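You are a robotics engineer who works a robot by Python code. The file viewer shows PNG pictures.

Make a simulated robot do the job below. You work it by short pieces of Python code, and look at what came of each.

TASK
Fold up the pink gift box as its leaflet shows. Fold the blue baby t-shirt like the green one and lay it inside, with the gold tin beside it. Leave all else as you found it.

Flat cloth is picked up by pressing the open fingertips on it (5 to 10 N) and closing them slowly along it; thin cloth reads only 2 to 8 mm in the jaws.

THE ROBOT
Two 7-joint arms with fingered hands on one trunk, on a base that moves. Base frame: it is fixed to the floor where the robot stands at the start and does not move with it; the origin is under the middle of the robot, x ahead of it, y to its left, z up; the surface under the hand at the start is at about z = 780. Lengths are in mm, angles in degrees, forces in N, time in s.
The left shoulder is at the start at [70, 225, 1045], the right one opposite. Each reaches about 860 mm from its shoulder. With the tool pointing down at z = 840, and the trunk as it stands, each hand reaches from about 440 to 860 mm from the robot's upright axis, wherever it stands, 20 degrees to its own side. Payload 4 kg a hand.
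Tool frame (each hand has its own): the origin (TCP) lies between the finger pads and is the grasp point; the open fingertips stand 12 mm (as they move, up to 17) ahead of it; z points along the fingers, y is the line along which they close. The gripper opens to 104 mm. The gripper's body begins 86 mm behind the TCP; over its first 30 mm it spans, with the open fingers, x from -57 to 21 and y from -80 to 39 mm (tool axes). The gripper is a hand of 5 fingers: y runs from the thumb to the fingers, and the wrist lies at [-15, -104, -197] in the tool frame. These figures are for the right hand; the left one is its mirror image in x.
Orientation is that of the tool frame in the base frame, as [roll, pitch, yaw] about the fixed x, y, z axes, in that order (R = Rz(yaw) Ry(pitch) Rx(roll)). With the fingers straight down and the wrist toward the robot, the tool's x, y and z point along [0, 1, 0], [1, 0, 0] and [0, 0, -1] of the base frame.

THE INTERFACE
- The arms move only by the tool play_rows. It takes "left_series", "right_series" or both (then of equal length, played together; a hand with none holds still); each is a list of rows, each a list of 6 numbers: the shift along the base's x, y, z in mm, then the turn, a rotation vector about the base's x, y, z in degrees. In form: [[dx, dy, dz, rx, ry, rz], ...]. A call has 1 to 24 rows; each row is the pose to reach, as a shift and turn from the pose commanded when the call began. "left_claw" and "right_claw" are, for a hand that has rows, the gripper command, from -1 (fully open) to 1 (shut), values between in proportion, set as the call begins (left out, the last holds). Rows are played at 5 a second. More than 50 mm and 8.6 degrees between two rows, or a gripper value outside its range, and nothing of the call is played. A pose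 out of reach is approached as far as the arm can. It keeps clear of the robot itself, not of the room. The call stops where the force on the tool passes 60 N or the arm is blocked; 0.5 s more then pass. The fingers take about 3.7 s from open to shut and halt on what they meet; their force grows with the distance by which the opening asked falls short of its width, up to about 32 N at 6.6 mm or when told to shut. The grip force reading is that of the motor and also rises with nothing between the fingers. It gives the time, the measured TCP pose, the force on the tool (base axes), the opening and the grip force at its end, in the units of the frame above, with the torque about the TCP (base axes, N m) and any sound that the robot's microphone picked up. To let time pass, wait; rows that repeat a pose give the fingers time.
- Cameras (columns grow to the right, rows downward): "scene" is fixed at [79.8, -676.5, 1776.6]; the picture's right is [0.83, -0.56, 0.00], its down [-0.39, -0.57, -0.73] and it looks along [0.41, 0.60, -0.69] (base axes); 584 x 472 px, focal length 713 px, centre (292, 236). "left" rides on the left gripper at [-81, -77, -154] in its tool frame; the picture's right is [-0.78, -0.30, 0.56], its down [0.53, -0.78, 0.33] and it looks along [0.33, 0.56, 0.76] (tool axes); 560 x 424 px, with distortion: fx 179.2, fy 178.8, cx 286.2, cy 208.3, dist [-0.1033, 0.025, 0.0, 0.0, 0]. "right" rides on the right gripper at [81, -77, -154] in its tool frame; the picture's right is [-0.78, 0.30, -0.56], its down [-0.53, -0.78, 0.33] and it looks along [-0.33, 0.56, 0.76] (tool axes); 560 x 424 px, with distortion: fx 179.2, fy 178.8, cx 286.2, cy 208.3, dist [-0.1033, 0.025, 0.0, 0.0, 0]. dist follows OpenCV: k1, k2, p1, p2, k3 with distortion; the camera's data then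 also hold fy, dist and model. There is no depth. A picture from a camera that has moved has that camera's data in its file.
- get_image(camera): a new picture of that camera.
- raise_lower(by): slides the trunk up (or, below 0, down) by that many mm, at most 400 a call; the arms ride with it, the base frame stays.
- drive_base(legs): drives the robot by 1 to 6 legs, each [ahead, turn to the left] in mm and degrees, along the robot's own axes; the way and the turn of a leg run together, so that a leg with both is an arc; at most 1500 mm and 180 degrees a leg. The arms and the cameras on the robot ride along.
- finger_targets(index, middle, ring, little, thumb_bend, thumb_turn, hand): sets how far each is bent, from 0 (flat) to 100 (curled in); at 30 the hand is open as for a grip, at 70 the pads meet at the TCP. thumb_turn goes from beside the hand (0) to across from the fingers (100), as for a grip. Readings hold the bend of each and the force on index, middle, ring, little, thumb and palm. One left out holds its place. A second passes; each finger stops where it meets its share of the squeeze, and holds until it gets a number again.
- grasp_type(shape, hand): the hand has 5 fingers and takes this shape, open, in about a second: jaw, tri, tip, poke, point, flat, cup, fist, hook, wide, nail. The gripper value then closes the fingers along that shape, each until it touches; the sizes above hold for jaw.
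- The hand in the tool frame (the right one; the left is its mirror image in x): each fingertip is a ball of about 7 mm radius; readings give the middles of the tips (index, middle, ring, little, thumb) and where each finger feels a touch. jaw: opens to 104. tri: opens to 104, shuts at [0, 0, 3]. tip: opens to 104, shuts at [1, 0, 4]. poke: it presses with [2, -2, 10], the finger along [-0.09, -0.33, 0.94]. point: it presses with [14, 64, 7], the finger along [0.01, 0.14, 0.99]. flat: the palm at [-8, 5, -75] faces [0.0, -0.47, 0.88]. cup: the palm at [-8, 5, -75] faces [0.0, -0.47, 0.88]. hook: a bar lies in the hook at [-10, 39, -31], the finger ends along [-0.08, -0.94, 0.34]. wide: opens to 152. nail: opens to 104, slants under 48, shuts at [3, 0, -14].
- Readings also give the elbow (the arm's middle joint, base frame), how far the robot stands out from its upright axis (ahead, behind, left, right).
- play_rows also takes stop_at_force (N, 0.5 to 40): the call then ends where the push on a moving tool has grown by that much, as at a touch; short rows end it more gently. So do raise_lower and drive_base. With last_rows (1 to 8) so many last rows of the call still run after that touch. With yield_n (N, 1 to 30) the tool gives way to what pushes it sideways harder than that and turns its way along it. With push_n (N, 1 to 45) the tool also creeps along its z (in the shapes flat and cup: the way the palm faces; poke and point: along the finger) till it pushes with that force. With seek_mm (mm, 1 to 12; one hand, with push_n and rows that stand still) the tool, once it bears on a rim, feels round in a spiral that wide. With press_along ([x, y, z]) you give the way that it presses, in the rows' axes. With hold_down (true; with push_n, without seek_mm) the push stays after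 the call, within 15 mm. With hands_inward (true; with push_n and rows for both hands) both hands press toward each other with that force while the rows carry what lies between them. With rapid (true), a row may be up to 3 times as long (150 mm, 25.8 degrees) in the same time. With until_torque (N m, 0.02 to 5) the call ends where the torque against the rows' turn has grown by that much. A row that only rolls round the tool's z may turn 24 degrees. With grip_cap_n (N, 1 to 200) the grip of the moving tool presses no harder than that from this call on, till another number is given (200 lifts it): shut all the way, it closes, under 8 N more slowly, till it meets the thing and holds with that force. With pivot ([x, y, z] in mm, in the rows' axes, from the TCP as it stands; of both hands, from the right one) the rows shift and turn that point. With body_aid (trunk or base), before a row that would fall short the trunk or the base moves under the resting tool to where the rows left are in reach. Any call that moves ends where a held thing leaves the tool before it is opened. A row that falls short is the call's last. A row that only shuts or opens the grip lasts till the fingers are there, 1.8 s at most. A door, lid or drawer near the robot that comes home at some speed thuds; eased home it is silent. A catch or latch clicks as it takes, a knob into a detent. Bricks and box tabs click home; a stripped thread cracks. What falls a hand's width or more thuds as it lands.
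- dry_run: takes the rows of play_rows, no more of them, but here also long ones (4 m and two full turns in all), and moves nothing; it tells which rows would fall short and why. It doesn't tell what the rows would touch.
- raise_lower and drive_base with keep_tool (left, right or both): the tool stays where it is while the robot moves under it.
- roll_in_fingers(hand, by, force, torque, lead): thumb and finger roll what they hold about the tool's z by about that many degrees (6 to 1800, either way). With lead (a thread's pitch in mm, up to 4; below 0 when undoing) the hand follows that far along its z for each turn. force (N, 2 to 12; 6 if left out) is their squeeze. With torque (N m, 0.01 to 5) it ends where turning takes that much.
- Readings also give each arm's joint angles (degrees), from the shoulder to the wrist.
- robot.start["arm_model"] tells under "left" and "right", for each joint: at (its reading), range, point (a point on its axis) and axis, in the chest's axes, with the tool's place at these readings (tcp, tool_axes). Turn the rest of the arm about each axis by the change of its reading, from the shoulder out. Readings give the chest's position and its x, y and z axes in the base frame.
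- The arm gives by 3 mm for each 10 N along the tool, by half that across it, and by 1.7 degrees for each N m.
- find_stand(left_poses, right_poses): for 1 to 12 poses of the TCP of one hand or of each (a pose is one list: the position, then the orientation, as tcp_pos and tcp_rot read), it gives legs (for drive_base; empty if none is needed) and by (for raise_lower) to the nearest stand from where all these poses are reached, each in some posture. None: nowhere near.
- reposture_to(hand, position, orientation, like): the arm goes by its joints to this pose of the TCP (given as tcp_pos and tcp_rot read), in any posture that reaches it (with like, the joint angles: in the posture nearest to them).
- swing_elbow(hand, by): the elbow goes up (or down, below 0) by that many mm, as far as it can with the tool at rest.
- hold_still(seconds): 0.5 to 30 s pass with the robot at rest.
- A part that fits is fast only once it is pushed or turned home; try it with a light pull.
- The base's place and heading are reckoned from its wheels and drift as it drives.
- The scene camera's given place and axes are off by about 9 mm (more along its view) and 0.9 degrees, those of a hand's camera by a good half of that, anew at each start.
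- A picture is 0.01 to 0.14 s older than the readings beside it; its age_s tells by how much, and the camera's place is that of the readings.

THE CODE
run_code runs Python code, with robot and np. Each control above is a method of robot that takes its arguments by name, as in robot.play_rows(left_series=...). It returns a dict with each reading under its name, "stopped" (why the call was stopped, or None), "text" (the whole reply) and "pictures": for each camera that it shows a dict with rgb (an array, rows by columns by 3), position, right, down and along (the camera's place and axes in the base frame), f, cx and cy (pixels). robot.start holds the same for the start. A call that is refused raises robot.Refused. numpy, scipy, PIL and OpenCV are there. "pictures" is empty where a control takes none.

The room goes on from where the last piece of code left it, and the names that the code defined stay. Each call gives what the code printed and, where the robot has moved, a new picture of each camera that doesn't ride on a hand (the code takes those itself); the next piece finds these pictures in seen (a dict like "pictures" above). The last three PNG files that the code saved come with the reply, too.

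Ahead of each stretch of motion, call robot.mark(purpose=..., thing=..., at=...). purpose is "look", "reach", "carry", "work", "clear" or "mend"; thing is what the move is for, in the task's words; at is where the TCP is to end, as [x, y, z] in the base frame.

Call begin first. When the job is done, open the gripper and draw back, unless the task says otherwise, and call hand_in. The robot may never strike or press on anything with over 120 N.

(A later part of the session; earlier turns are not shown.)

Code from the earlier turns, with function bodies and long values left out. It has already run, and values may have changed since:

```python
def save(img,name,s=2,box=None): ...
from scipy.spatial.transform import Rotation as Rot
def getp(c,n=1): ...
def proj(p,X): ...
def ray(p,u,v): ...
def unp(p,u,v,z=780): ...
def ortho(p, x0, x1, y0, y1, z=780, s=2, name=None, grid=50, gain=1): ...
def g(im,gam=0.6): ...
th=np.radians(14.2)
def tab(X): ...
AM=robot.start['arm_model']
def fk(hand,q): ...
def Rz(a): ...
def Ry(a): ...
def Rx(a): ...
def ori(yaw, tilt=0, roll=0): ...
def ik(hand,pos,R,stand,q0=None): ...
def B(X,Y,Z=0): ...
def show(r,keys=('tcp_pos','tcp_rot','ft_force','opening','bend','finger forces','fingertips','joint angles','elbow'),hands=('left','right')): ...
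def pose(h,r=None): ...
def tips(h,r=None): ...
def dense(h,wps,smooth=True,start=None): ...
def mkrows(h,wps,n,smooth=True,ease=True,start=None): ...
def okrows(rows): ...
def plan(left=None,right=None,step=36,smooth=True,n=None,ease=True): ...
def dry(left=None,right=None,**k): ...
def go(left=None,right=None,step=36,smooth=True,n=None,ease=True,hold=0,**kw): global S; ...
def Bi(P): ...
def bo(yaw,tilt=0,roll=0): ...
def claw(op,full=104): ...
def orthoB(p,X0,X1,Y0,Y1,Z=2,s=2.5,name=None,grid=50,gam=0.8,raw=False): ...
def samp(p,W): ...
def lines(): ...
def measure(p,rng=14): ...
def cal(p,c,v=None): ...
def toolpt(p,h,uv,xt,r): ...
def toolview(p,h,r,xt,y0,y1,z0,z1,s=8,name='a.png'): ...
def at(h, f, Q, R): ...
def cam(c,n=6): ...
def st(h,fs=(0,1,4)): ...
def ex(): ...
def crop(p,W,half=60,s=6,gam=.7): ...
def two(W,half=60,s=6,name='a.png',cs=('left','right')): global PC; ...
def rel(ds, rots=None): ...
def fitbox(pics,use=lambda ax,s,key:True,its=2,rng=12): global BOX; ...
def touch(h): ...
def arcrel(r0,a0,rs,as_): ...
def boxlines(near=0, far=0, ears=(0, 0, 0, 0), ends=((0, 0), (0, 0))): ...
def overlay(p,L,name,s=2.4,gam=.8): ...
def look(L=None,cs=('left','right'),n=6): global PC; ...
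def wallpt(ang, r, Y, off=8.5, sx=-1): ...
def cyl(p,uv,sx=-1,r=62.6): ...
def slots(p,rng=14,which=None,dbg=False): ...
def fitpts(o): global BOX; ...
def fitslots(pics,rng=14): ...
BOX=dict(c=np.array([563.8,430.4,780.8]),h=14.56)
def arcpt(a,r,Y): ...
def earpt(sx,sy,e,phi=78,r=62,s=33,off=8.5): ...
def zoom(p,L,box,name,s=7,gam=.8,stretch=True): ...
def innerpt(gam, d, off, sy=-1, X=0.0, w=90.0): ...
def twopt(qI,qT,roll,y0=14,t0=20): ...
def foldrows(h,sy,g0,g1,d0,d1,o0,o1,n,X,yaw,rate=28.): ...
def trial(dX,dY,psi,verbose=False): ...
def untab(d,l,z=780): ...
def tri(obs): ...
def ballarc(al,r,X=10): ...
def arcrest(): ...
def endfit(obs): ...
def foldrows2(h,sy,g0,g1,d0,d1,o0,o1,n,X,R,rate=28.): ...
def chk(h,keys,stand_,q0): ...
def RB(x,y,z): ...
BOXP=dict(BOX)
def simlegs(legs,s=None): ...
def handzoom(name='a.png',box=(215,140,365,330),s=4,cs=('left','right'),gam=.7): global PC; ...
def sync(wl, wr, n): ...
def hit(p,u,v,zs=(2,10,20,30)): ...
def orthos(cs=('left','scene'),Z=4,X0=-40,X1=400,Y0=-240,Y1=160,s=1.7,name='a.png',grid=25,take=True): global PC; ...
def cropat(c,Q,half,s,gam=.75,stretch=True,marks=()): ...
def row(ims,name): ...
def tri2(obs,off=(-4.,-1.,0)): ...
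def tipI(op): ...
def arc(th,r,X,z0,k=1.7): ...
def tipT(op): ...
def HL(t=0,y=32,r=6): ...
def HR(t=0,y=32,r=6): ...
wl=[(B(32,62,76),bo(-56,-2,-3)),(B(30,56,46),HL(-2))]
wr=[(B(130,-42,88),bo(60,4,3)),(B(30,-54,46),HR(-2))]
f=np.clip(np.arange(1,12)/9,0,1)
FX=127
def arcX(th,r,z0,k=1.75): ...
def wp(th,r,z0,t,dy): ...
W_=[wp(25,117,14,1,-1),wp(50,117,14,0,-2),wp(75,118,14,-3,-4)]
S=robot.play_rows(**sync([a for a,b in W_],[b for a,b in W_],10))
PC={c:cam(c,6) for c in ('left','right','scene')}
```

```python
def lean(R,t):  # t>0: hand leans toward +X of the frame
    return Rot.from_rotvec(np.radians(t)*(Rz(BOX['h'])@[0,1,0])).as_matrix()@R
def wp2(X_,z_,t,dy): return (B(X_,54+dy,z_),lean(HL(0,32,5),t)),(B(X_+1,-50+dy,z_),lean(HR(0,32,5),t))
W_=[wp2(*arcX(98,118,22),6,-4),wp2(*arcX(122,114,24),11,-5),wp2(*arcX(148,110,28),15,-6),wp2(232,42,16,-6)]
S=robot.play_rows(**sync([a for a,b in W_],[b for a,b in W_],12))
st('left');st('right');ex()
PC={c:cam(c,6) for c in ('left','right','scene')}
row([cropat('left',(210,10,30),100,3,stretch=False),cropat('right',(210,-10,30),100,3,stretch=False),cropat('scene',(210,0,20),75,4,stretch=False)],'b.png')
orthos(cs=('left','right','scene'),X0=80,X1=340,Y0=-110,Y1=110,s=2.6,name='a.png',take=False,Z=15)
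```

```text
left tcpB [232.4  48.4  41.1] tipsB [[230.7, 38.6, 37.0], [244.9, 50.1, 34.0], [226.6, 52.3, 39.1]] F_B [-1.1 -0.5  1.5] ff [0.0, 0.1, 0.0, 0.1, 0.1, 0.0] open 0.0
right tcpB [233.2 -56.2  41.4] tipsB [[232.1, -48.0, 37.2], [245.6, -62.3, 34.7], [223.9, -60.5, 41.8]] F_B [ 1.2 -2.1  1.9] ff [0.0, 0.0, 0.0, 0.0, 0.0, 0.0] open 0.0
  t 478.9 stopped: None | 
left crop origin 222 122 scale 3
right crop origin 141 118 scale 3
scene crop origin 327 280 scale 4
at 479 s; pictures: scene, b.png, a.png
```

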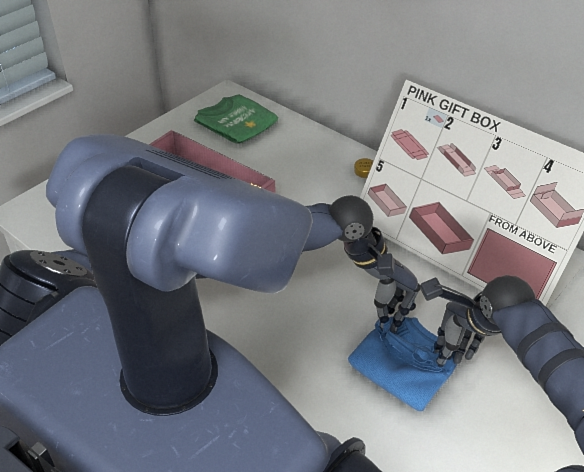

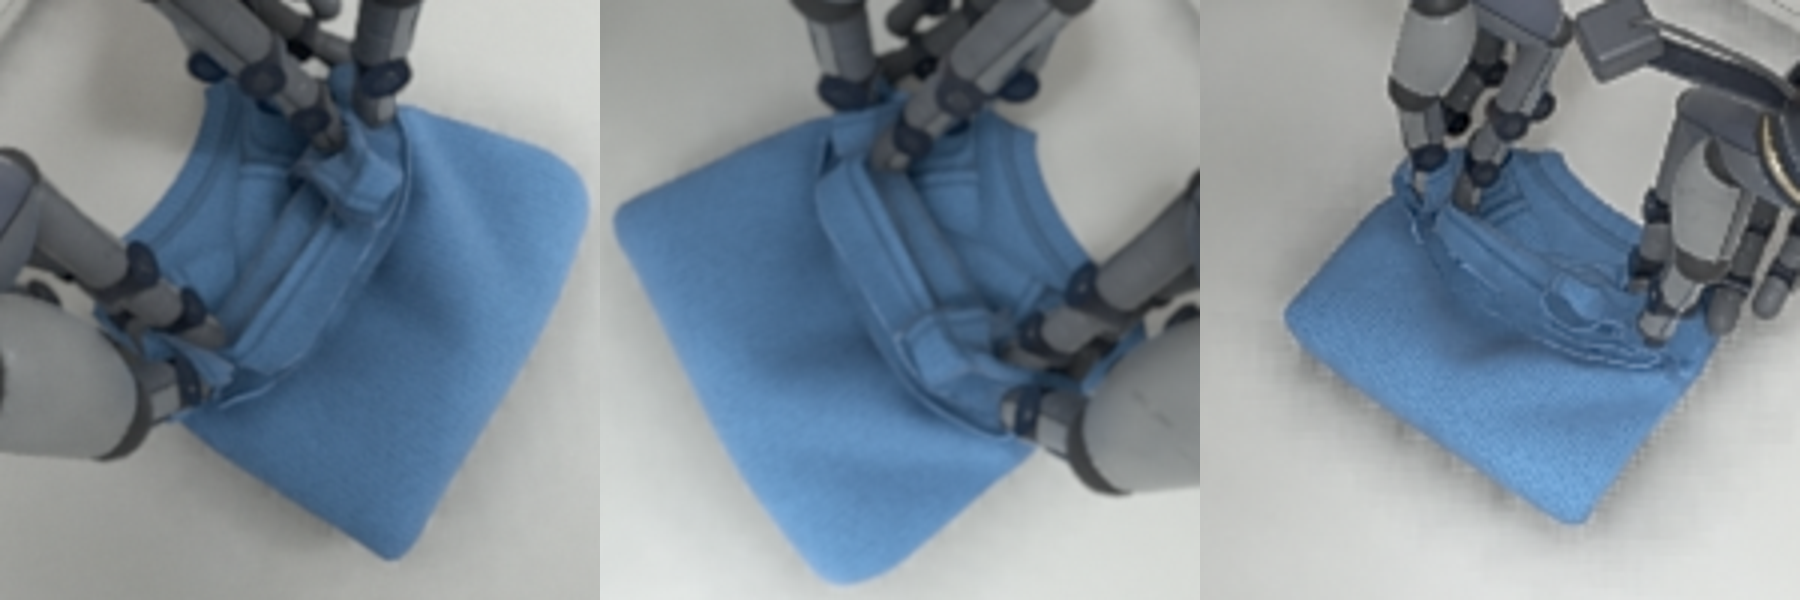

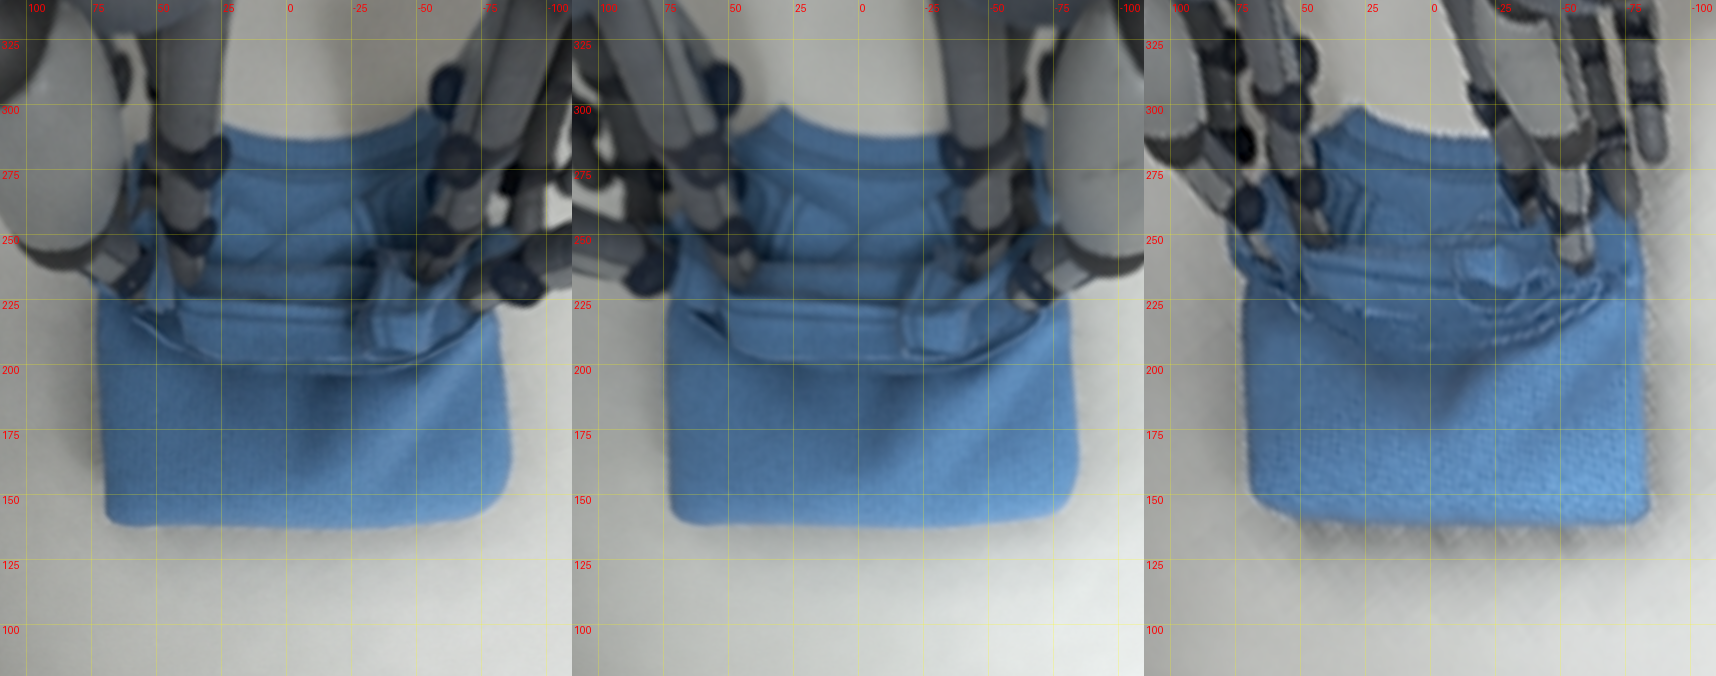

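```python
W_=[wp2(223,39,14,-6)]
S=robot.play_rows(**sync([a for a,b in W_],[b for a,b in W_],2))
S=robot.play_rows(left_series=rel([[0,0,0],[0,0,0],[0,0,1],[0,0,2],[0,0,3],[0,0,4]]),right_series=rel([[0,0,0],[0,0,0],[0,0,1],[0,0,2],[0,0,3],[0,0,4]]),left_claw=claw(26),right_claw=claw(26))
st('left');st('right');ex()
PC={c:cam(c,6) for c in ('left','right','scene')}
row([cropat('left',(210,10,30),100,3,stretch=False),cropat('right',(210,-10,30),100,3,stretch=False),cropat('scene',(210,0,20),60,5,stretch=False)],'b.png')
orthos(cs=('left','right','scene'),X0=110,X1=330,Y0=-110,Y1=110,s=2.7,name='a.png',take=False,Z=30)
for c in PC: print(c,Bi(PC[c]['position']).round())
```

```text
left tcpB [223.2  47.8  43. ] tipsB [[233.7, 32.6, 36.9], [241.0, 48.1, 33.7], [210.2, 54.9, 42.9]] F_B [ 0.1  1.4 -1.8] ff [0.0, 0.0, 0.1, 0.0, 0.0, 0.0] open 19.0
right tcpB [224.3 -56.5  43.3] tipsB [[237.4, -40.9, 36.7], [245.3, -54.8, 32.8], [205.8, -66.9, 44.4]] F_B [ 1.5 -2.2  0.8] ff [0.0, 0.0, 0.1, 0.1, 0.1, 0.0] open 26.8
  t 482.0 stopped: None | 
left crop origin 215 118 scale 3
right crop origin 148 114 scale 3
scene crop origin 342 295 scale 5
left [166.  30. 218.]
right [168. -39. 216.]
scene [-471. -339.  993.]
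at 482 s; pictures: scene, b.png, a.png
```

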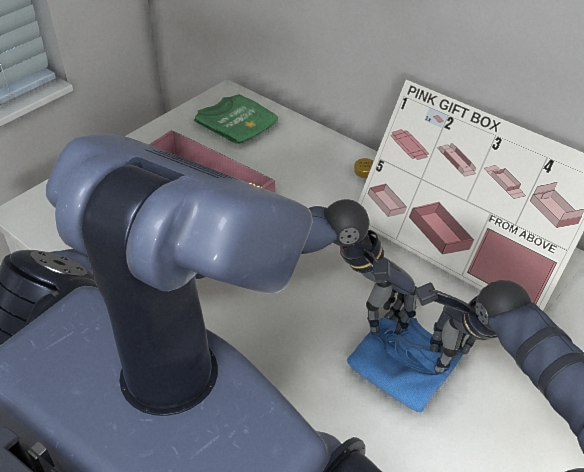

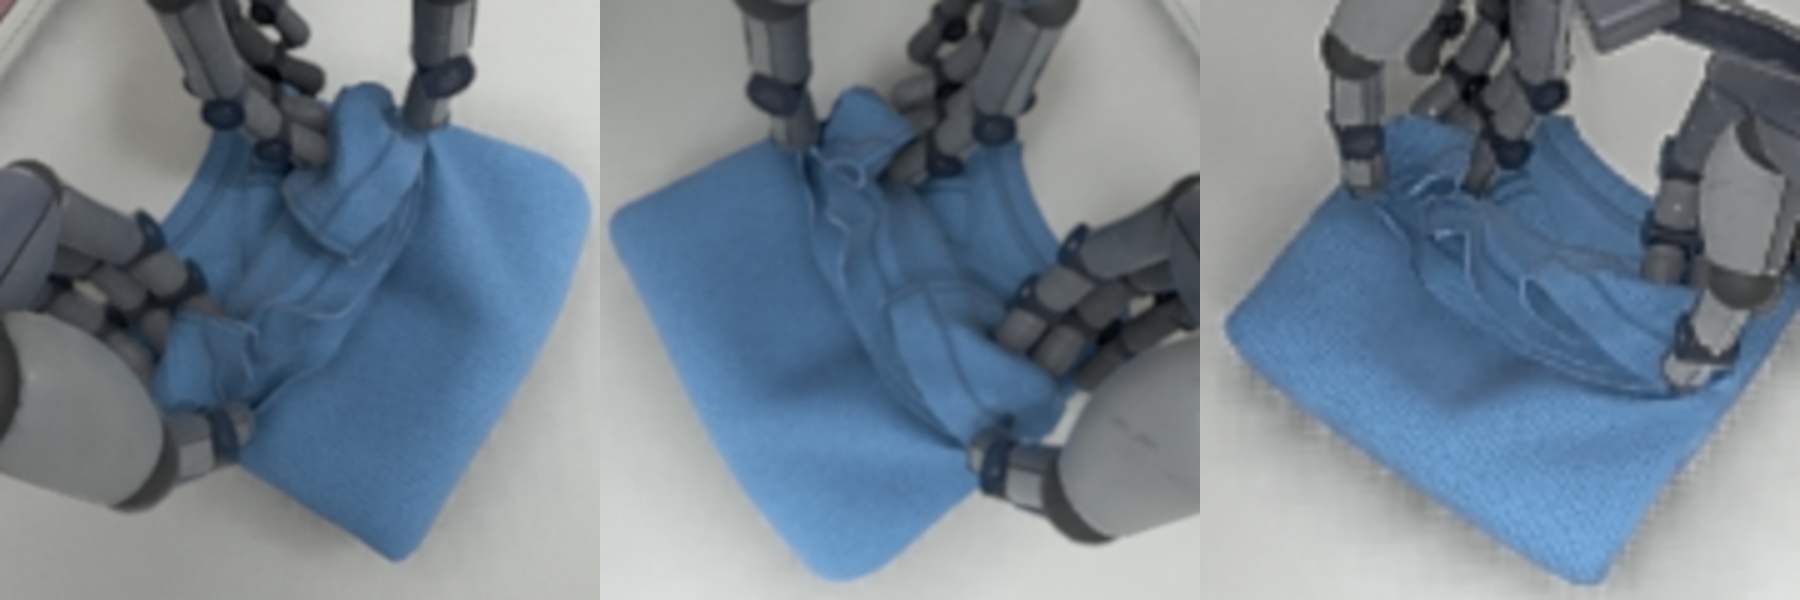

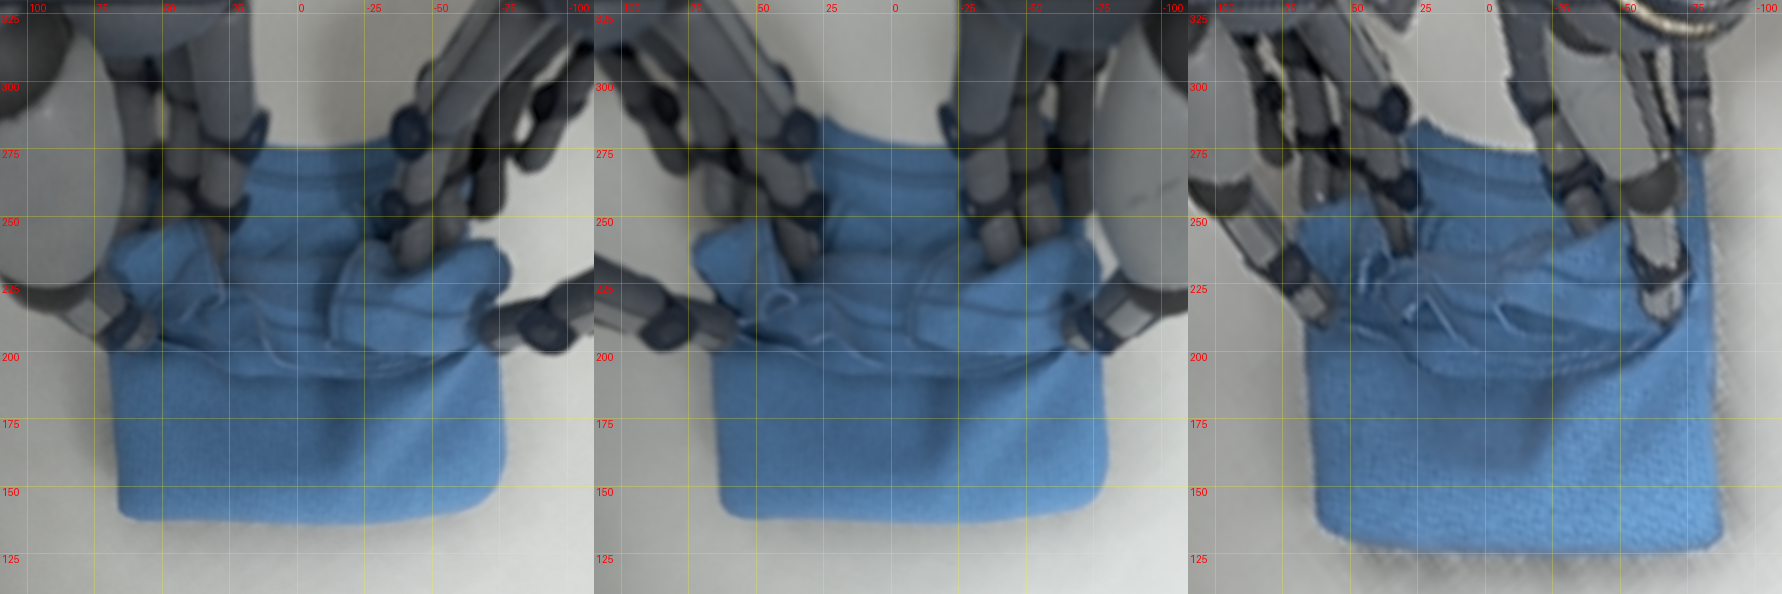

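```python
def spheres(h,p,R,op):
    y=op/2+7.5
    Q=np.array([[85,-84,-163,26],[50,-90,-180,14],[6,y,3,8],[6,y+14,-20,11],[7,y*.6+30,-45,12],[12,22,-80,16],[0,-y,3,8],[0,-y-10,-22,11],[3,-y*.5-38,-65,20],[-15,-104,-197,45],[-12,-30,-125,40],[-28,y,0,8],[-43,y+2,-14,8],[-45,y*.6+24,-55,12]],float)
    if h=='left': Q[:,0]*=-1
    return p+Q[:,:3]@R.T,Q[:,3]
def gap(pl,pr,ol,orr):
    a,ra=spheres('left',*pl,ol); b,rb=spheres('right',*pr,orr)
    d=np.linalg.norm(a[:,None]-b[None],axis=2)-ra[:,None]-rb[None]; i=np.unravel_index(d.argmin(),d.shape); return round(d.min()),i
print('now',gap(pose('left'),pose('right'),19,27))
def TB(X_,Yl,Yr,z_,op,y,r,t): return at('left',tipT(op),(X_,Yl,z_),lean(HL(0,y,r),t)),at('right',tipT(op),(X_,Yr,z_),lean(HR(0,y,r),t))
W_=[TB(200,56,-68,50,44,28,8,-6),TB(180,42,-54,42,50,20,15,-22),TB(178,36,-47,26,50,17,18,-27),TB(200,36,-47,24,50,17,18,-27),TB(222,36,-47,25,50,17,18,-27)]
W2_=[TB(250,36,-47,27,50,17,18,-27),TB(280,36,-48,24,50,17,18,-27)]
for (a,b),op in zip(W_+W2_,(44,50,50,50,50,50,50)):
    print(gap(a,b,op,op),Bi(spheres('left',*a,op)[0][[2,11,12,8]]).round().tolist())
print(robot.dry_run(**sync([a for a,b in W_+W2_],[b for a,b in W_+W2_],20))['text'][:300])
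```

```text
now (21, (np.int64(0), np.int64(0)))
(15, (np.int64(0), np.int64(0))) [[249.0, 23.0, 56.0], [265.0, 53.0, 56.0], [273.0, 67.0, 68.0], [176.0, 73.0, 115.0]]
(6, (np.int64(0), np.int64(0))) [[234.0, 14.0, 65.0], [247.0, 46.0, 64.0], [251.0, 62.0, 76.0], [141.0, 63.0, 98.0]]
(4, (np.int64(0), np.int64(0))) [[231.0, 11.0, 55.0], [243.0, 43.0, 53.0], [246.0, 60.0, 64.0], [134.0, 60.0, 77.0]]
(4, (np.int64(0), np.int64(0))) [[253.0, 11.0, 53.0], [265.0, 43.0, 51.0], [268.0, 60.0, 62.0], [156.0, 60.0, 75.0]]
(4, (np.int64(0), np.int64(0))) [[275.0, 11.0, 54.0], [287.0, 43.0, 52.0], [290.0, 60.0, 63.0], [178.0, 60.0, 76.0]]
(4, (np.int64(0), np.int64(0))) [[303.0, 11.0, 56.0], [315.0, 43.0, 54.0], [318.0, 60.0, 65.0], [206.0, 60.0, 78.0]]
(5, (np.int64(0), np.int64(0))) [[333.0, 11.0, 53.0], [345.0, 43.0, 51.0], [348.0, 60.0, 62.0], [236.0, 60.0, 75.0]]
every row is in reach
left fingertips at the last pose, as now bent (base frame): [[752.0, -120.0, 827.0], [755.0, -104.0, 825.0], [755.0, -86.0, 826.0], [754.0, -70.0, 835.0], [717.0, -112.0, 810.0]]
right fingertips at the last pose, as now bent (base frame): [[763.0, -161.0, 827.0], [774.0, -174.
at 482 s; pictures: scene
```

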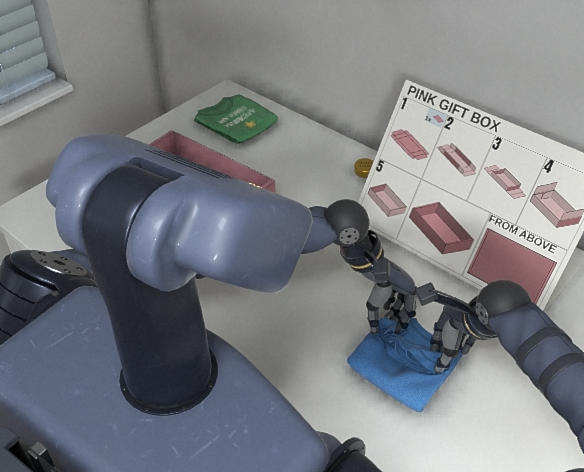

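```python
W_=[TB(202,57,-69,51,42,29,9,-4),TB(181,44,-56,43,50,22,18,-22),TB(178,37,-48,26,50,19,23,-27),TB(198,37,-48,24,50,19,23,-27),TB(220,37,-48,25,50,19,23,-27)]
gs=[gap(a,b,op,op)[0] for (a,b),op in zip(W_,(42,50,50,50,50))]; print(gs)
rows=sync([a for a,b in W_],[b for a,b in W_],16)
r_=robot.dry_run(**rows)['text']; print(r_[:40])
if min(gs)>=14 and r_.startswith('every'):
    S=robot.play_rows(**rows,left_claw=claw(50),right_claw=claw(50))
    st('left');st('right');ex()
    PC={c:cam(c,6) for c in ('left','right','scene')}
    row([cropat('left',(210,10,30),100,3,stretch=False),cropat('right',(210,-10,30),100,3,stretch=False),cropat('scene',(210,0,20),60,5,stretch=False)],'b.png')
```

```text
[26, 21, 16, 16, 16]
every row is in reach
left fingertips at
left tcpB [246.2  27.3  41.6] tipsB [[271.8, 10.5, 53.6], [279.2, 25.2, 50.0], [219.3, 37.3, 25.0]] F_B [-4.5  1.4  0.9] ff [0.0, 0.1, 0.0, 0.1, 0.0, 0.1] open 50.5
right tcpB [246.1 -37.9  41.2] tipsB [[271.7, -21.0, 53.0], [279.3, -34.8, 49.3], [219.8, -47.7, 24.4]] F_B [-2.8 -0.9  0.6] ff [0.0, 0.1, 0.1, 0.1, 0.0, 0.0] open 49.5
  t 486.1 stopped: None | 
left crop origin 220 156 scale 3
right crop origin 139 151 scale 3
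scene crop origin 342 295 scale 5
at 486 s; pictures: scene, b.png
```

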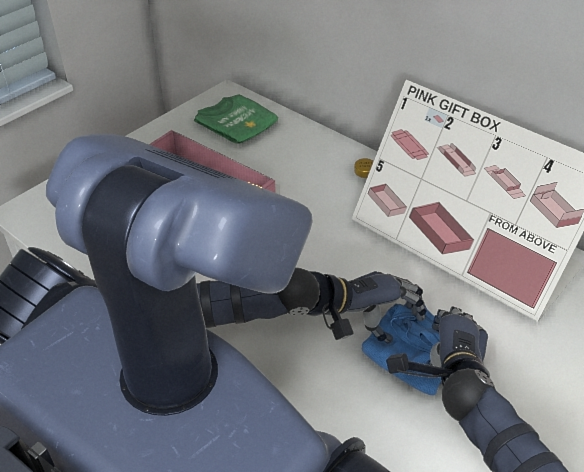

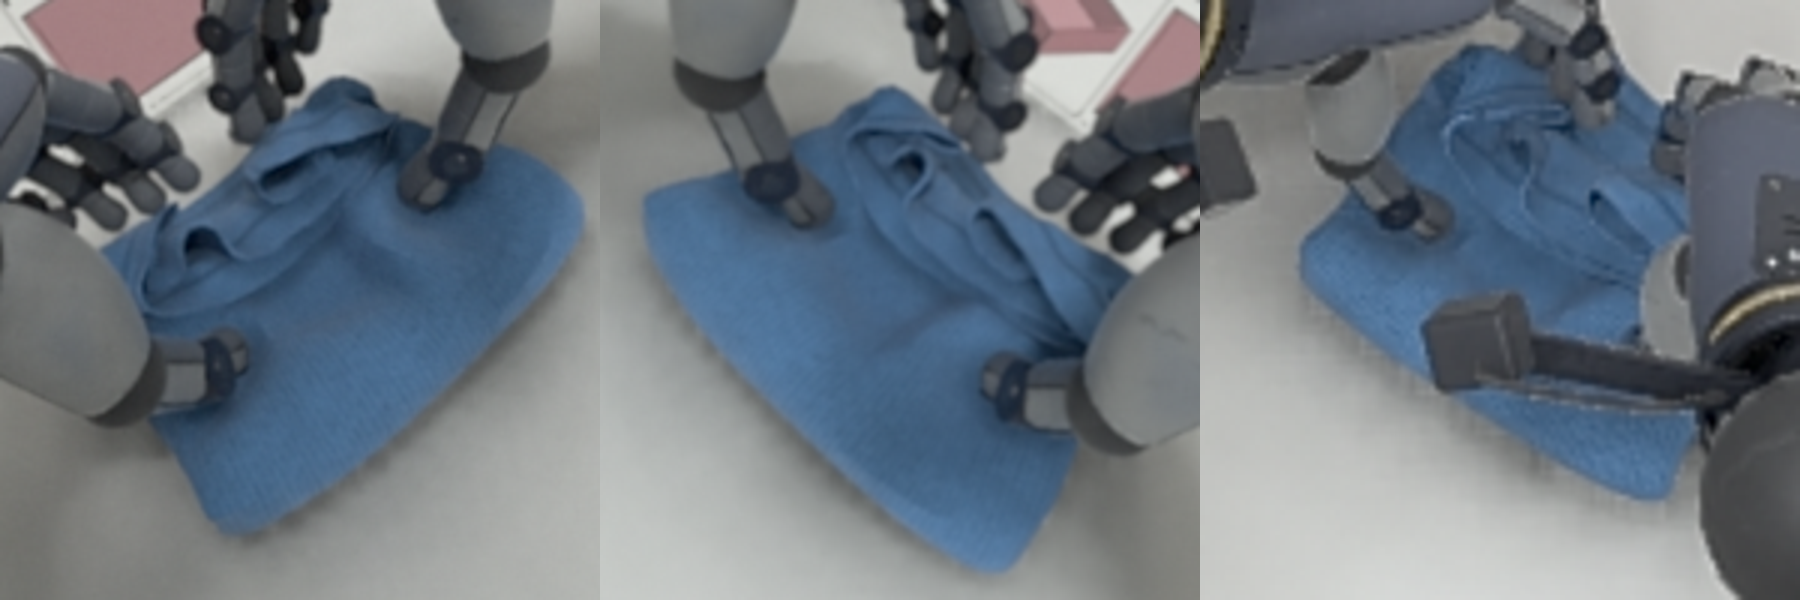

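```python
orthos(cs=('left','right','scene'),X0=130,X1=400,Y0=-110,Y1=110,s=2.7,name='a.png',take=False,Z=20)
for c in PC: print(c,Bi(PC[c]['position']).round())
```

```text
left [101.  36. 157.]
right [105. -47. 156.]
scene [-471. -339.  993.]
at 486 s; pictures: a.png
```

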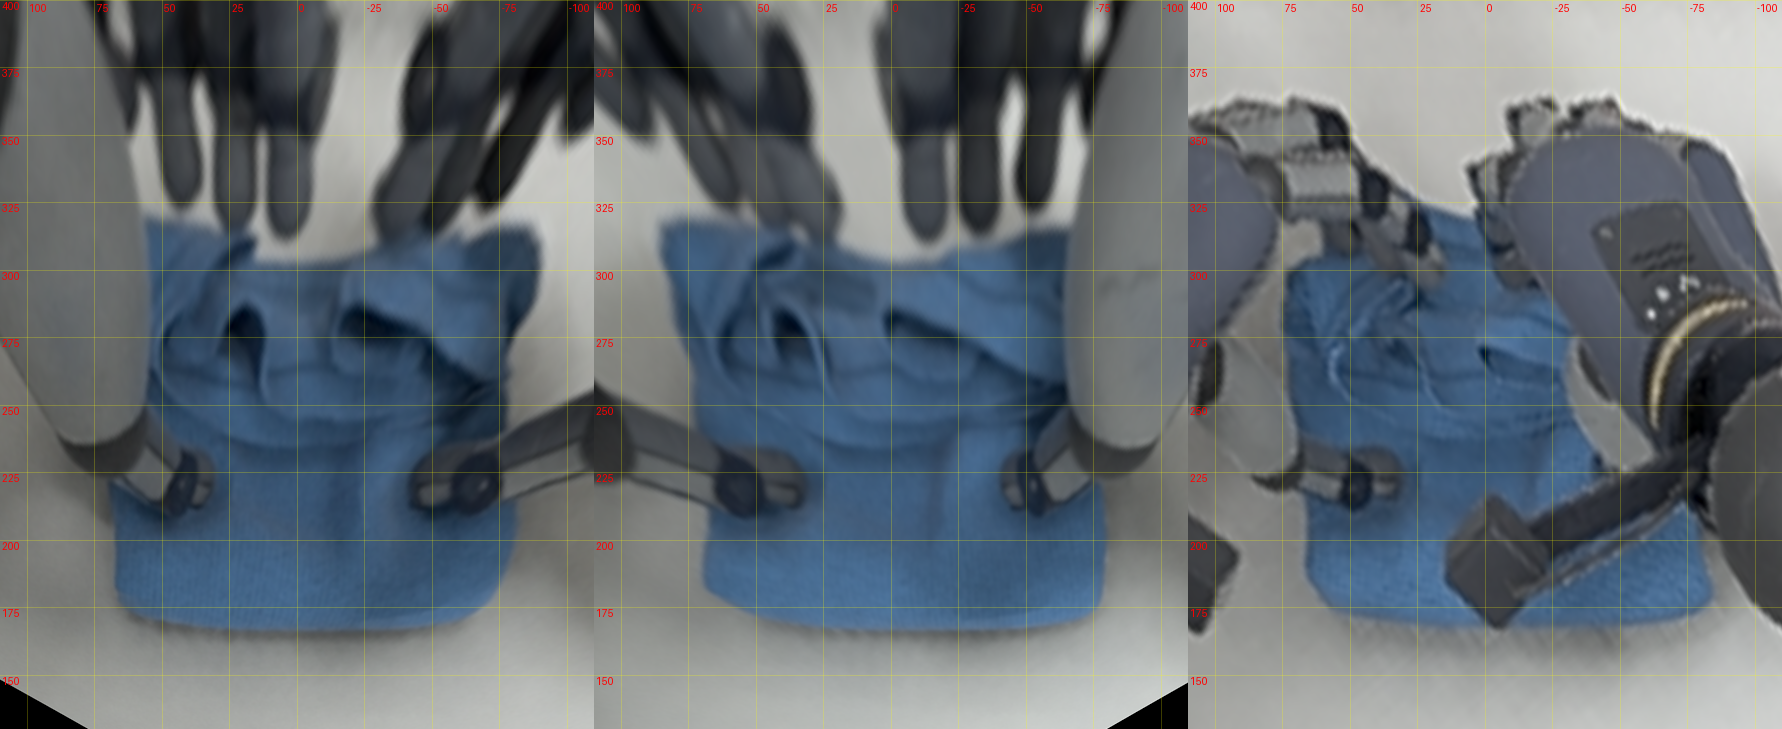

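```python
def pair(c,head,t=0,s=46,y=32,r=7):
    # c: base point between the TCPs, head: base heading of the pair, t>0 leans the hands forward
    Rh=Rz(head); Lr=Rot.from_rotvec(np.radians(t)*Rh[:,1]).as_matrix()
    return (np.array(c)+Rh@[0,s,0],Lr@ori(head-y,0,-r)),(np.array(c)+Rh@[0,-s,0],Lr@ori(head+y,0,r))
TH=np.degrees(th); print('table heading',TH,'fold edge',tab(B(168,-5,0)),'robot',tab(np.array([142.6,-334,0])))
print('gaps',[gap(*pair(B(180,-5,20),15.5,0,s,32,r),op,op)[0] for s,r,op in ((46,7,34),(46,7,0),(44,8,30))])
def BX(X_,Y_,Z_): return BOXP['c']+Rz(BOXP['h'])@np.array([X_,Y_,Z_])
hb=BOXP['h']
for (d_,l_,h_,zc) in ((125,-30,42,1192),(125,-30,42,1130),(125,-10,40,1130),(125,0,45,1130)):
    p_=untab(d_,l_); stand_=(p_[0],p_[1],TH+h_,zc)
    K=[('in',pair(BX(0,-215,235),hb+90,0)),('rim',pair(BX(0,-120,130),hb+90,10)),('mid',pair(BX(0,-40,70),hb+90,15)),('end',pair(BX(0,30,28),hb+90,18)),('brush',pair(BX(0,80,45),hb+90,-10))]
    for i,h in enumerate(('left','right')):
        print(d_,l_,h_,zc,h,chk(h,[(n,*k[i]) for n,k in K],stand_,S[h+'_joint angles']))
st0=(143.9,-334.1,18.3,1192)
K=[('grasp',pair(B(175,-5,15),15.5,-11)),('up',pair(B(225,-20,130),17,0)),('hang',pair(RB(490,-80,1010),25,0)),('carry',pair(RB(450,-230,1020),18.3+30,0))]
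for i,h in enumerate(('left','right')): print(h,chk(h,[(n,*k[i]) for n,k in K],st0,S[h+'_joint angles']))
```

```text
table heading 14.2 fold edge [ 546. -325.  780.] robot [  56. -359.    0.]
gaps [18, 20, 17]
125 -30 42 1192 left in:e36 m3(j2) r502 ez1215 | rim:e0 m13(j2) r505 ez1157 | mid:e0 m24(j2) r505 ez1124 | end:e0 m32(j2) r521 ez1105 | brush:e0 m25(j2) r521 ez1131
125 -30 42 1192 right in:e0 m21(j6) r493 ez1128 | rim:e0 m25(j6) r543 ez1092 | mid:e0 m27(j6) r604 ez1083 | end:e14 m5(j4) r641 ez1103 | brush:e3 m3(j4) r641 ez1098
125 -30 42 1130 left in:e34 m3(j2) r508 ez1226 | rim:e0 m12(j2) r499 ez1166 | mid:e0 m24(j2) r492 ez1129 | end:e0 m33(j2) r504 ez1104 | brush:e0 m25(j2) r502 ez1136
125 -30 42 1130 right in:e0 m28(j6) r499 ez1162 | rim:e0 m36(j6) r538 ez1141 | mid:e0 m36(j6) r593 ez1111 | end:e5 m5(j4) r641 ez1071 | brush:e13 m3(j4) r641 ez1065
125 -10 40 1130 left in:e38 m3(j2) r507 ez1228 | rim:e0 m12(j2) r496 ez1169 | mid:e0 m25(j2) r484 ez1133 | end:e0 m33(j2) r492 ez1108 | brush:e0 m25(j2) r493 ez1141
125 -10 40 1130 right in:e0 m14(j6) r500 ez1088 | rim:e0 m19(j6) r535 ez1056 | mid:e0 m22(j6) r588 ez1045 | end:e1 m5(j4) r641 ez1070 | brush:e17 m3(j4) r641 ez1067
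125 0 45 1130 left in:e63 m3(j2) r495 ez1235 | rim:e0 m4(j2) r515 ez1177 | mid:e0 m17(j2) r502 ez1142 | end:e0 m25(j2) r510 ez1116 | brush:e0 m16(j2) r511 ez1149
125 0 45 1130 right in:e0 m5(j6) r483 ez1043 | rim:e0 m9(j6) r512 ez1006 | mid:e0 m13(j6) r563 ez998 | end:e0 m19(j6) r616 ez1016 | brush:e0 m33(j6) r591 ez975
left grasp:e0 m35(j4) r405 ez950 | up:e0 m40(j6) r434 ez1001 | hang:e0 m18(j6) r381 ez1028 | carry:e0 m5(j6) r450 ez1098
right grasp:e0 m33(j4) r397 ez1019 | up:e0 m39(j4) r421 ez1085 | hang:e0 m27(j4) r367 ez1134 | carry:e0 m38(j4) r418 ez1147
at 486 s; pictures: none, as the robot has not moved
```

```python
def marg(h,keys,stand_,q0):
    q=np.array(q0,float); lo,hi=np.array(AM[h]['range']).T; out=[]
    for p,R in keys:
        e,q,pts=ik(h,p,R,stand_,q); m=np.minimum(q-lo,hi-q).min(); r=np.linalg.norm(pts[5]-pts[1]); out.append(min(m-e,(635-r)/2))
    return min(out)
K=[pair(BX(0,-185,232),hb+86,0),pair(BX(0,-110,130),hb+90,8),pair(BX(0,-40,70),hb+90,12),pair(BX(0,30,28),hb+90,14),pair(BX(0,80,45),hb+90,-10)]
res=[]
for d_ in (125,145):
  for l_ in (-80,-40,0,40,80):
    for h_ in (25,32,39,46):
      for zc in (1140,1220):
        p_=untab(d_,l_); stand_=(p_[0],p_[1],TH+h_,zc)
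        ms=[marg(h,[k[i] for k in K],stand_,S[h+'_joint angles']) for i,h in enumerate(('left','right'))]
        res.append((round(min(ms)),d_,l_,h_,zc,np.round(ms).tolist()))
for r_ in sorted(res,reverse=True)[:14]: print(r_)
```

```text
(1, 145, 80, 25, 1140, [1.0, 6.0])
(-2, 145, 40, 32, 1140, [-2.0, 8.0])
(-3, 145, 40, 32, 1220, [-3.0, -3.0])
(-3, 125, 80, 25, 1140, [-3.0, -1.0])
(-4, 145, 40, 25, 1140, [3.0, -4.0])
(-5, 145, 80, 25, 1220, [-0.0, -5.0])
(-5, 145, 0, 39, 1140, [-5.0, 8.0])
(-5, 145, 0, 32, 1140, [3.0, -5.0])
(-5, 145, -80, 46, 1140, [3.0, -5.0])
(-6, 145, 0, 39, 1220, [-6.0, -2.0])
(-6, 145, -40, 39, 1140, [3.0, -6.0])
(-6, 125, 80, 25, 1220, [-4.0, -6.0])
(-7, 125, 40, 32, 1140, [-7.0, 0.0])
(-7, 125, -40, 39, 1140, [3.0, -7.0])
at 486 s; pictures: none, as the robot has not moved
```

```python
def GP(X_,z_,op,t,s=47,y=32,r=7,Yc=-5):
    # pose pair with the thumb tips at X_, z_
    (pl,Rl),(pr,Rr)=pair(B(0,Yc,0),BOX['h'],t,s,y,r); out=[]
    for p,R in ((pl,Rl),(pr,Rr)):
        q=Bi(p+R@tipT(op)); out.append((p+Rz(BOX['h'])@np.array([X_-q[0],0,z_-q[2]]),R))
    return out
W_=[TB(212,40,-51,46,48,21,20,-25),GP(170,52,38,-18,46,27,13),GP(153,30,36,-13),GP(152,9,36,-13)]
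print([gap(a,b,op,op)[0] for (a,b),op in zip(W_,(48,38,36,36))],Bi(spheres('left',*W_[-1][0],36)[0][[2,11,12,6]]).round().tolist())
rows=sync([a for a,b in W_],[b for a,b in W_],13)
r_=robot.dry_run(**rows)['text']; print(r_[:40])
robot.mark(purpose='reach',thing='blue baby t-shirt',at=W_[-1][0][0].round().tolist())
S=robot.play_rows(**rows,left_claw=claw(36),right_claw=claw(36))
st('left',(0,1,2,4));st('right',(0,1,2,4));ex()
PC={c:cam(c,6) for c in ('left','right','scene')}
row([cropat('left',(180,10,15),100,3,stretch=False),cropat('right',(180,-10,15),100,3,stretch=False),cropat('scene',(230,0,20),60,5,stretch=False)],'b.png')
```

```text
[18, 31, 20, 20] [[191.0, 23.0, 19.0], [209.0, 52.0, 21.0], [216.0, 65.0, 36.0], [152.0, 55.0, 9.0]]
every row is in reach
left fingertips at
left tcpB [172.3  42.3  17.7] tipsB [[190.8, 23.5, 18.6], [199.6, 37.5, 19.6], [207.5, 52.6, 22.5], [151.5, 56.3, 9.5]] F_B [-0.8  1.5  3.2] ff [0.0, 0.0, 0.0, 0.0, 1.7, 0.0] open 35.0
right tcpB [172.4 -52.2  17.4] tipsB [[191.1, -33.8, 18.0], [199.8, -48.2, 18.3], [207.8, -62.0, 22.8], [152.3, -65.1, 8.9]] F_B [-0.5 -2.5  1.6] ff [0.1, 0.0, 0.0, 0.1, 1.0, 0.1] open 33.5
  t 489.1 stopped: None | 
left crop origin 197 113 scale 3
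right crop origin 167 107 scale 3
scene crop origin 348 288 scale 5
at 489 s; pictures: scene, b.png
```

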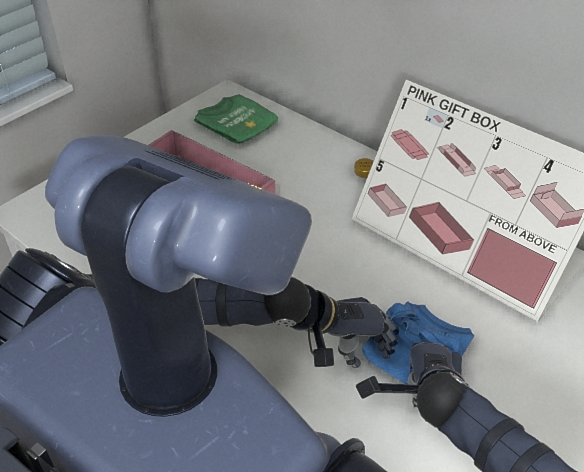

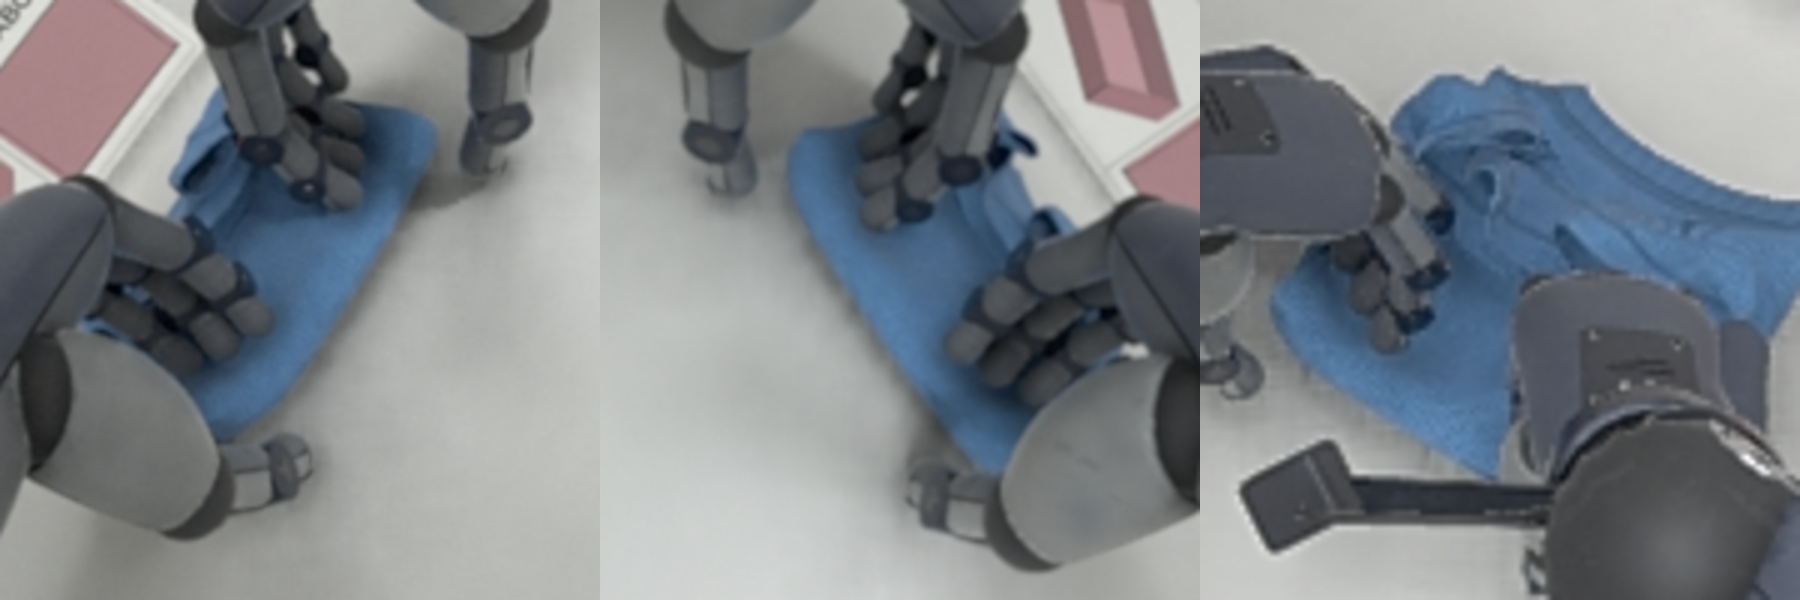

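```python
f=np.clip(np.arange(1,10)/7,0,1)
S=robot.play_rows(left_series=rel([[18*a,-1*a,1.5*a*a] for a in f]),right_series=rel([[18*a,1*a,1.5*a*a] for a in f]),left_claw=1,right_claw=1,grip_cap_n=20)
st('left',(0,1,4));st('right',(0,1,4));ex()
PC={c:cam(c,4) for c in ('left','right')}
row([cropat('left',(190,10,15),100,3,stretch=False),cropat('right',(190,-10,15),100,3,stretch=False)],'a.png')
robot.mark(purpose='carry',thing='blue baby t-shirt',at=BX(55,-40,45).round().tolist())
W_=[pair(B(192,-5,50),15.5,-10),pair(B(205,-5,100),15.5,-6)]
S=robot.play_rows(**sync([a for a,b in W_],[b for a,b in W_],6))
st('left');st('right');ex()
PC={c:cam(c,6) for c in ('left','right','scene')}
row([cropat('left',(220,10,70),100,3,stretch=False),cropat('right',(220,-10,70),100,3,stretch=False),cropat('scene',(240,0,50),75,4,stretch=False)],'b.png')
```

```text
left tcpB [190.2  39.8  20. ] tipsB [[191.6, 31.2, 16.6], [200.7, 46.3, 17.0], [182.7, 43.2, 13.3]] F_B [-2.7 -1.5  4.2] ff [0.0, 0.0, 0.0, 0.0, 0.0, 0.0] open 0.0
right tcpB [189.6 -50.2  19.6] tipsB [[187.5, -40.3, 16.2], [200.5, -57.1, 15.8], [185.2, -52.4, 15.2]] F_B [-2.2  0.4  1.9] ff [0.0, 0.0, 0.0, 0.1, 0.1, 0.0] open 0.0
  t 491.4 stopped: None | 
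left crop origin 202 118 scale 3
right crop origin 162 112 scale 3
left tcpB [205.6  42.6  97.8] tipsB [[208.3, 32.4, 93.8], [215.7, 49.1, 93.0], [198.7, 44.4, 93.9]] F_B [-1.9  0.3 -2. ] ff [0.1, 0.1, 0.1, 0.0, 0.1, 0.1] open 0.0
right tcpB [205.9 -52.7  98.2] tipsB [[200.8, -46.2, 95.8], [219.2, -56.1, 90.5], [208.9, -51.5, 97.5]] F_B [ 0.7 -0.6 -1.7] ff [0.0, 0.0, 0.0, 0.0, 0.0, 0.0] open 0.0
  t 494.1 stopped: None | 
left crop origin 203 119 scale 3
right crop origin 162 114 scale 3
scene crop origin 338 258 scale 4
at 495 s; pictures: scene, a.png, b.png
```

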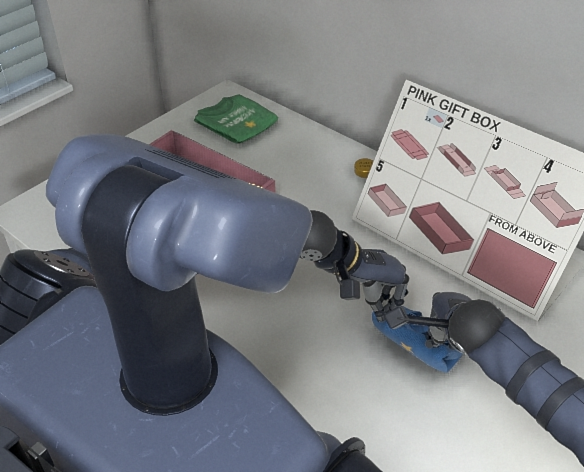

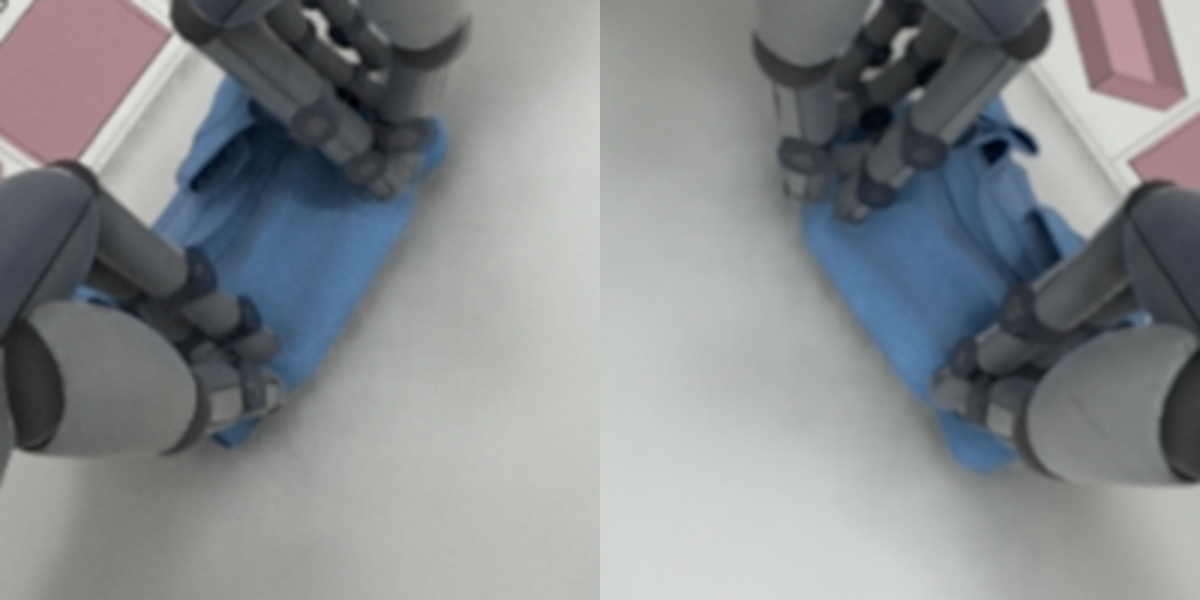

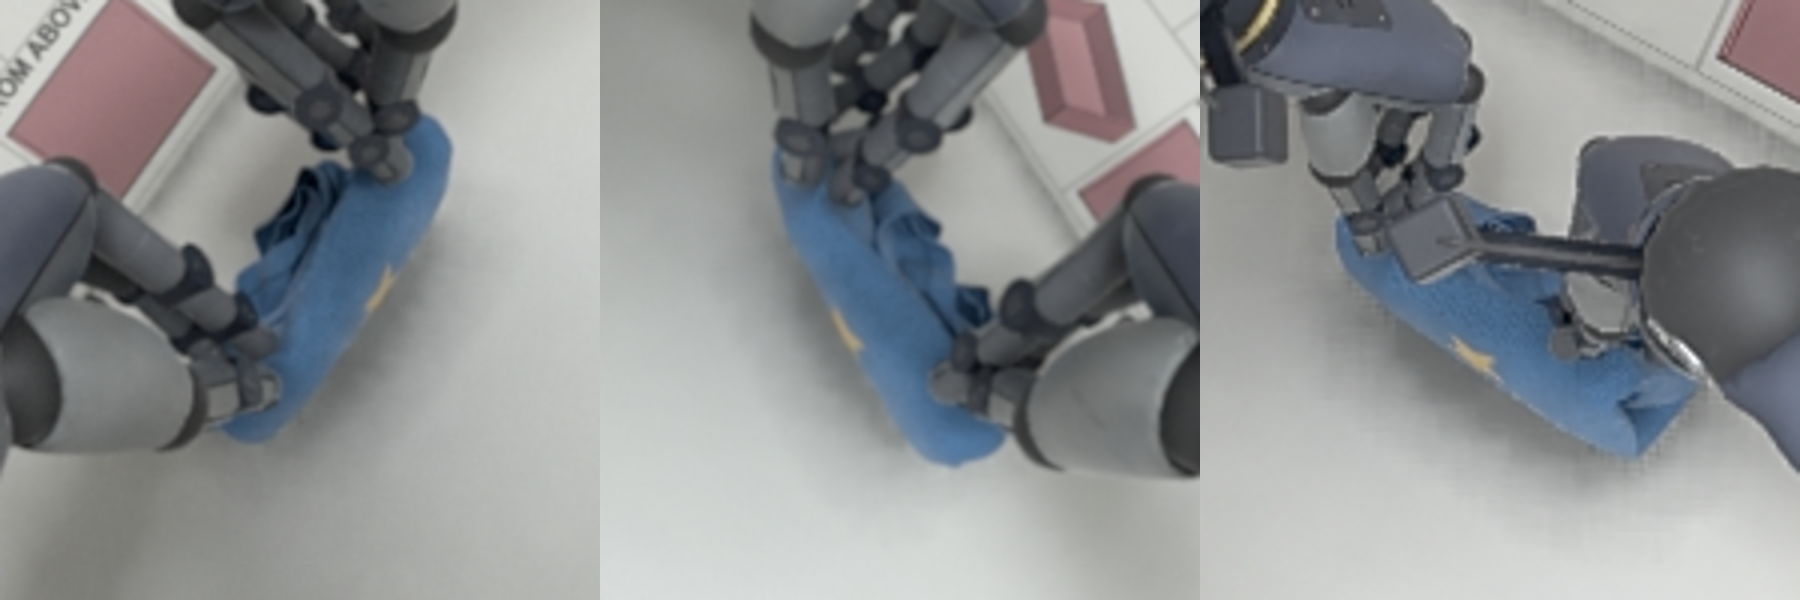

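```python
PC={c:cam(c,8) for c in ('left','right','scene')}
row([cropat('left',(205,-52,85),36,8),cropat('right',(205,42,85),36,8),cropat('scene',(205,-52,70),36,8)],'a.png')
row([cropat('left',(205,42,85),36,8),cropat('right',(205,-52,85),36,8),cropat('scene',(205,42,70),36,8)],'b.png')
print(S['left_fingertips'],S['right_fingertips'],S['left_bend'],S['right_bend'],S['left_finger_force'],S['right_finger_force'])
print('star',tri2([('left',(203,119),3,380,290),('right',(162,114),3,247,330),('scene',(338,258),4,272,355)]))
```

```text
left crop origin 300 137 scale 8
right crop origin 198 138 scale 8
scene crop origin 394 319 scale 8
left crop origin 254 208 scale 8
right crop origin 243 211 scale 8
scene crop origin 346 289 scale 8
[[-6.9, 7.4, 5.1], [11.2, 4.8, 4.5], [28.6, -0.1, 0.5], [41.0, 0.6, -12.5], [-1.9, -7.1, 3.5]] [[8.1, -1.0, 2.8], [-10.5, 8.7, 7.8], [-28.7, -0.7, 1.3], [-43.7, 2.6, -12.6], [-0.6, 3.1, 0.9]] [66.0, 70.0, 72.0, 72.0, 70.0, 100.0] [71.0, 66.0, 71.0, 71.0, 70.0, 100.0] 19.8 19.6
star (array([197.2,  -9.7,  60.6]), [0.4, 0.9, 0.7])
at 495 s; pictures: a.png, b.png
```

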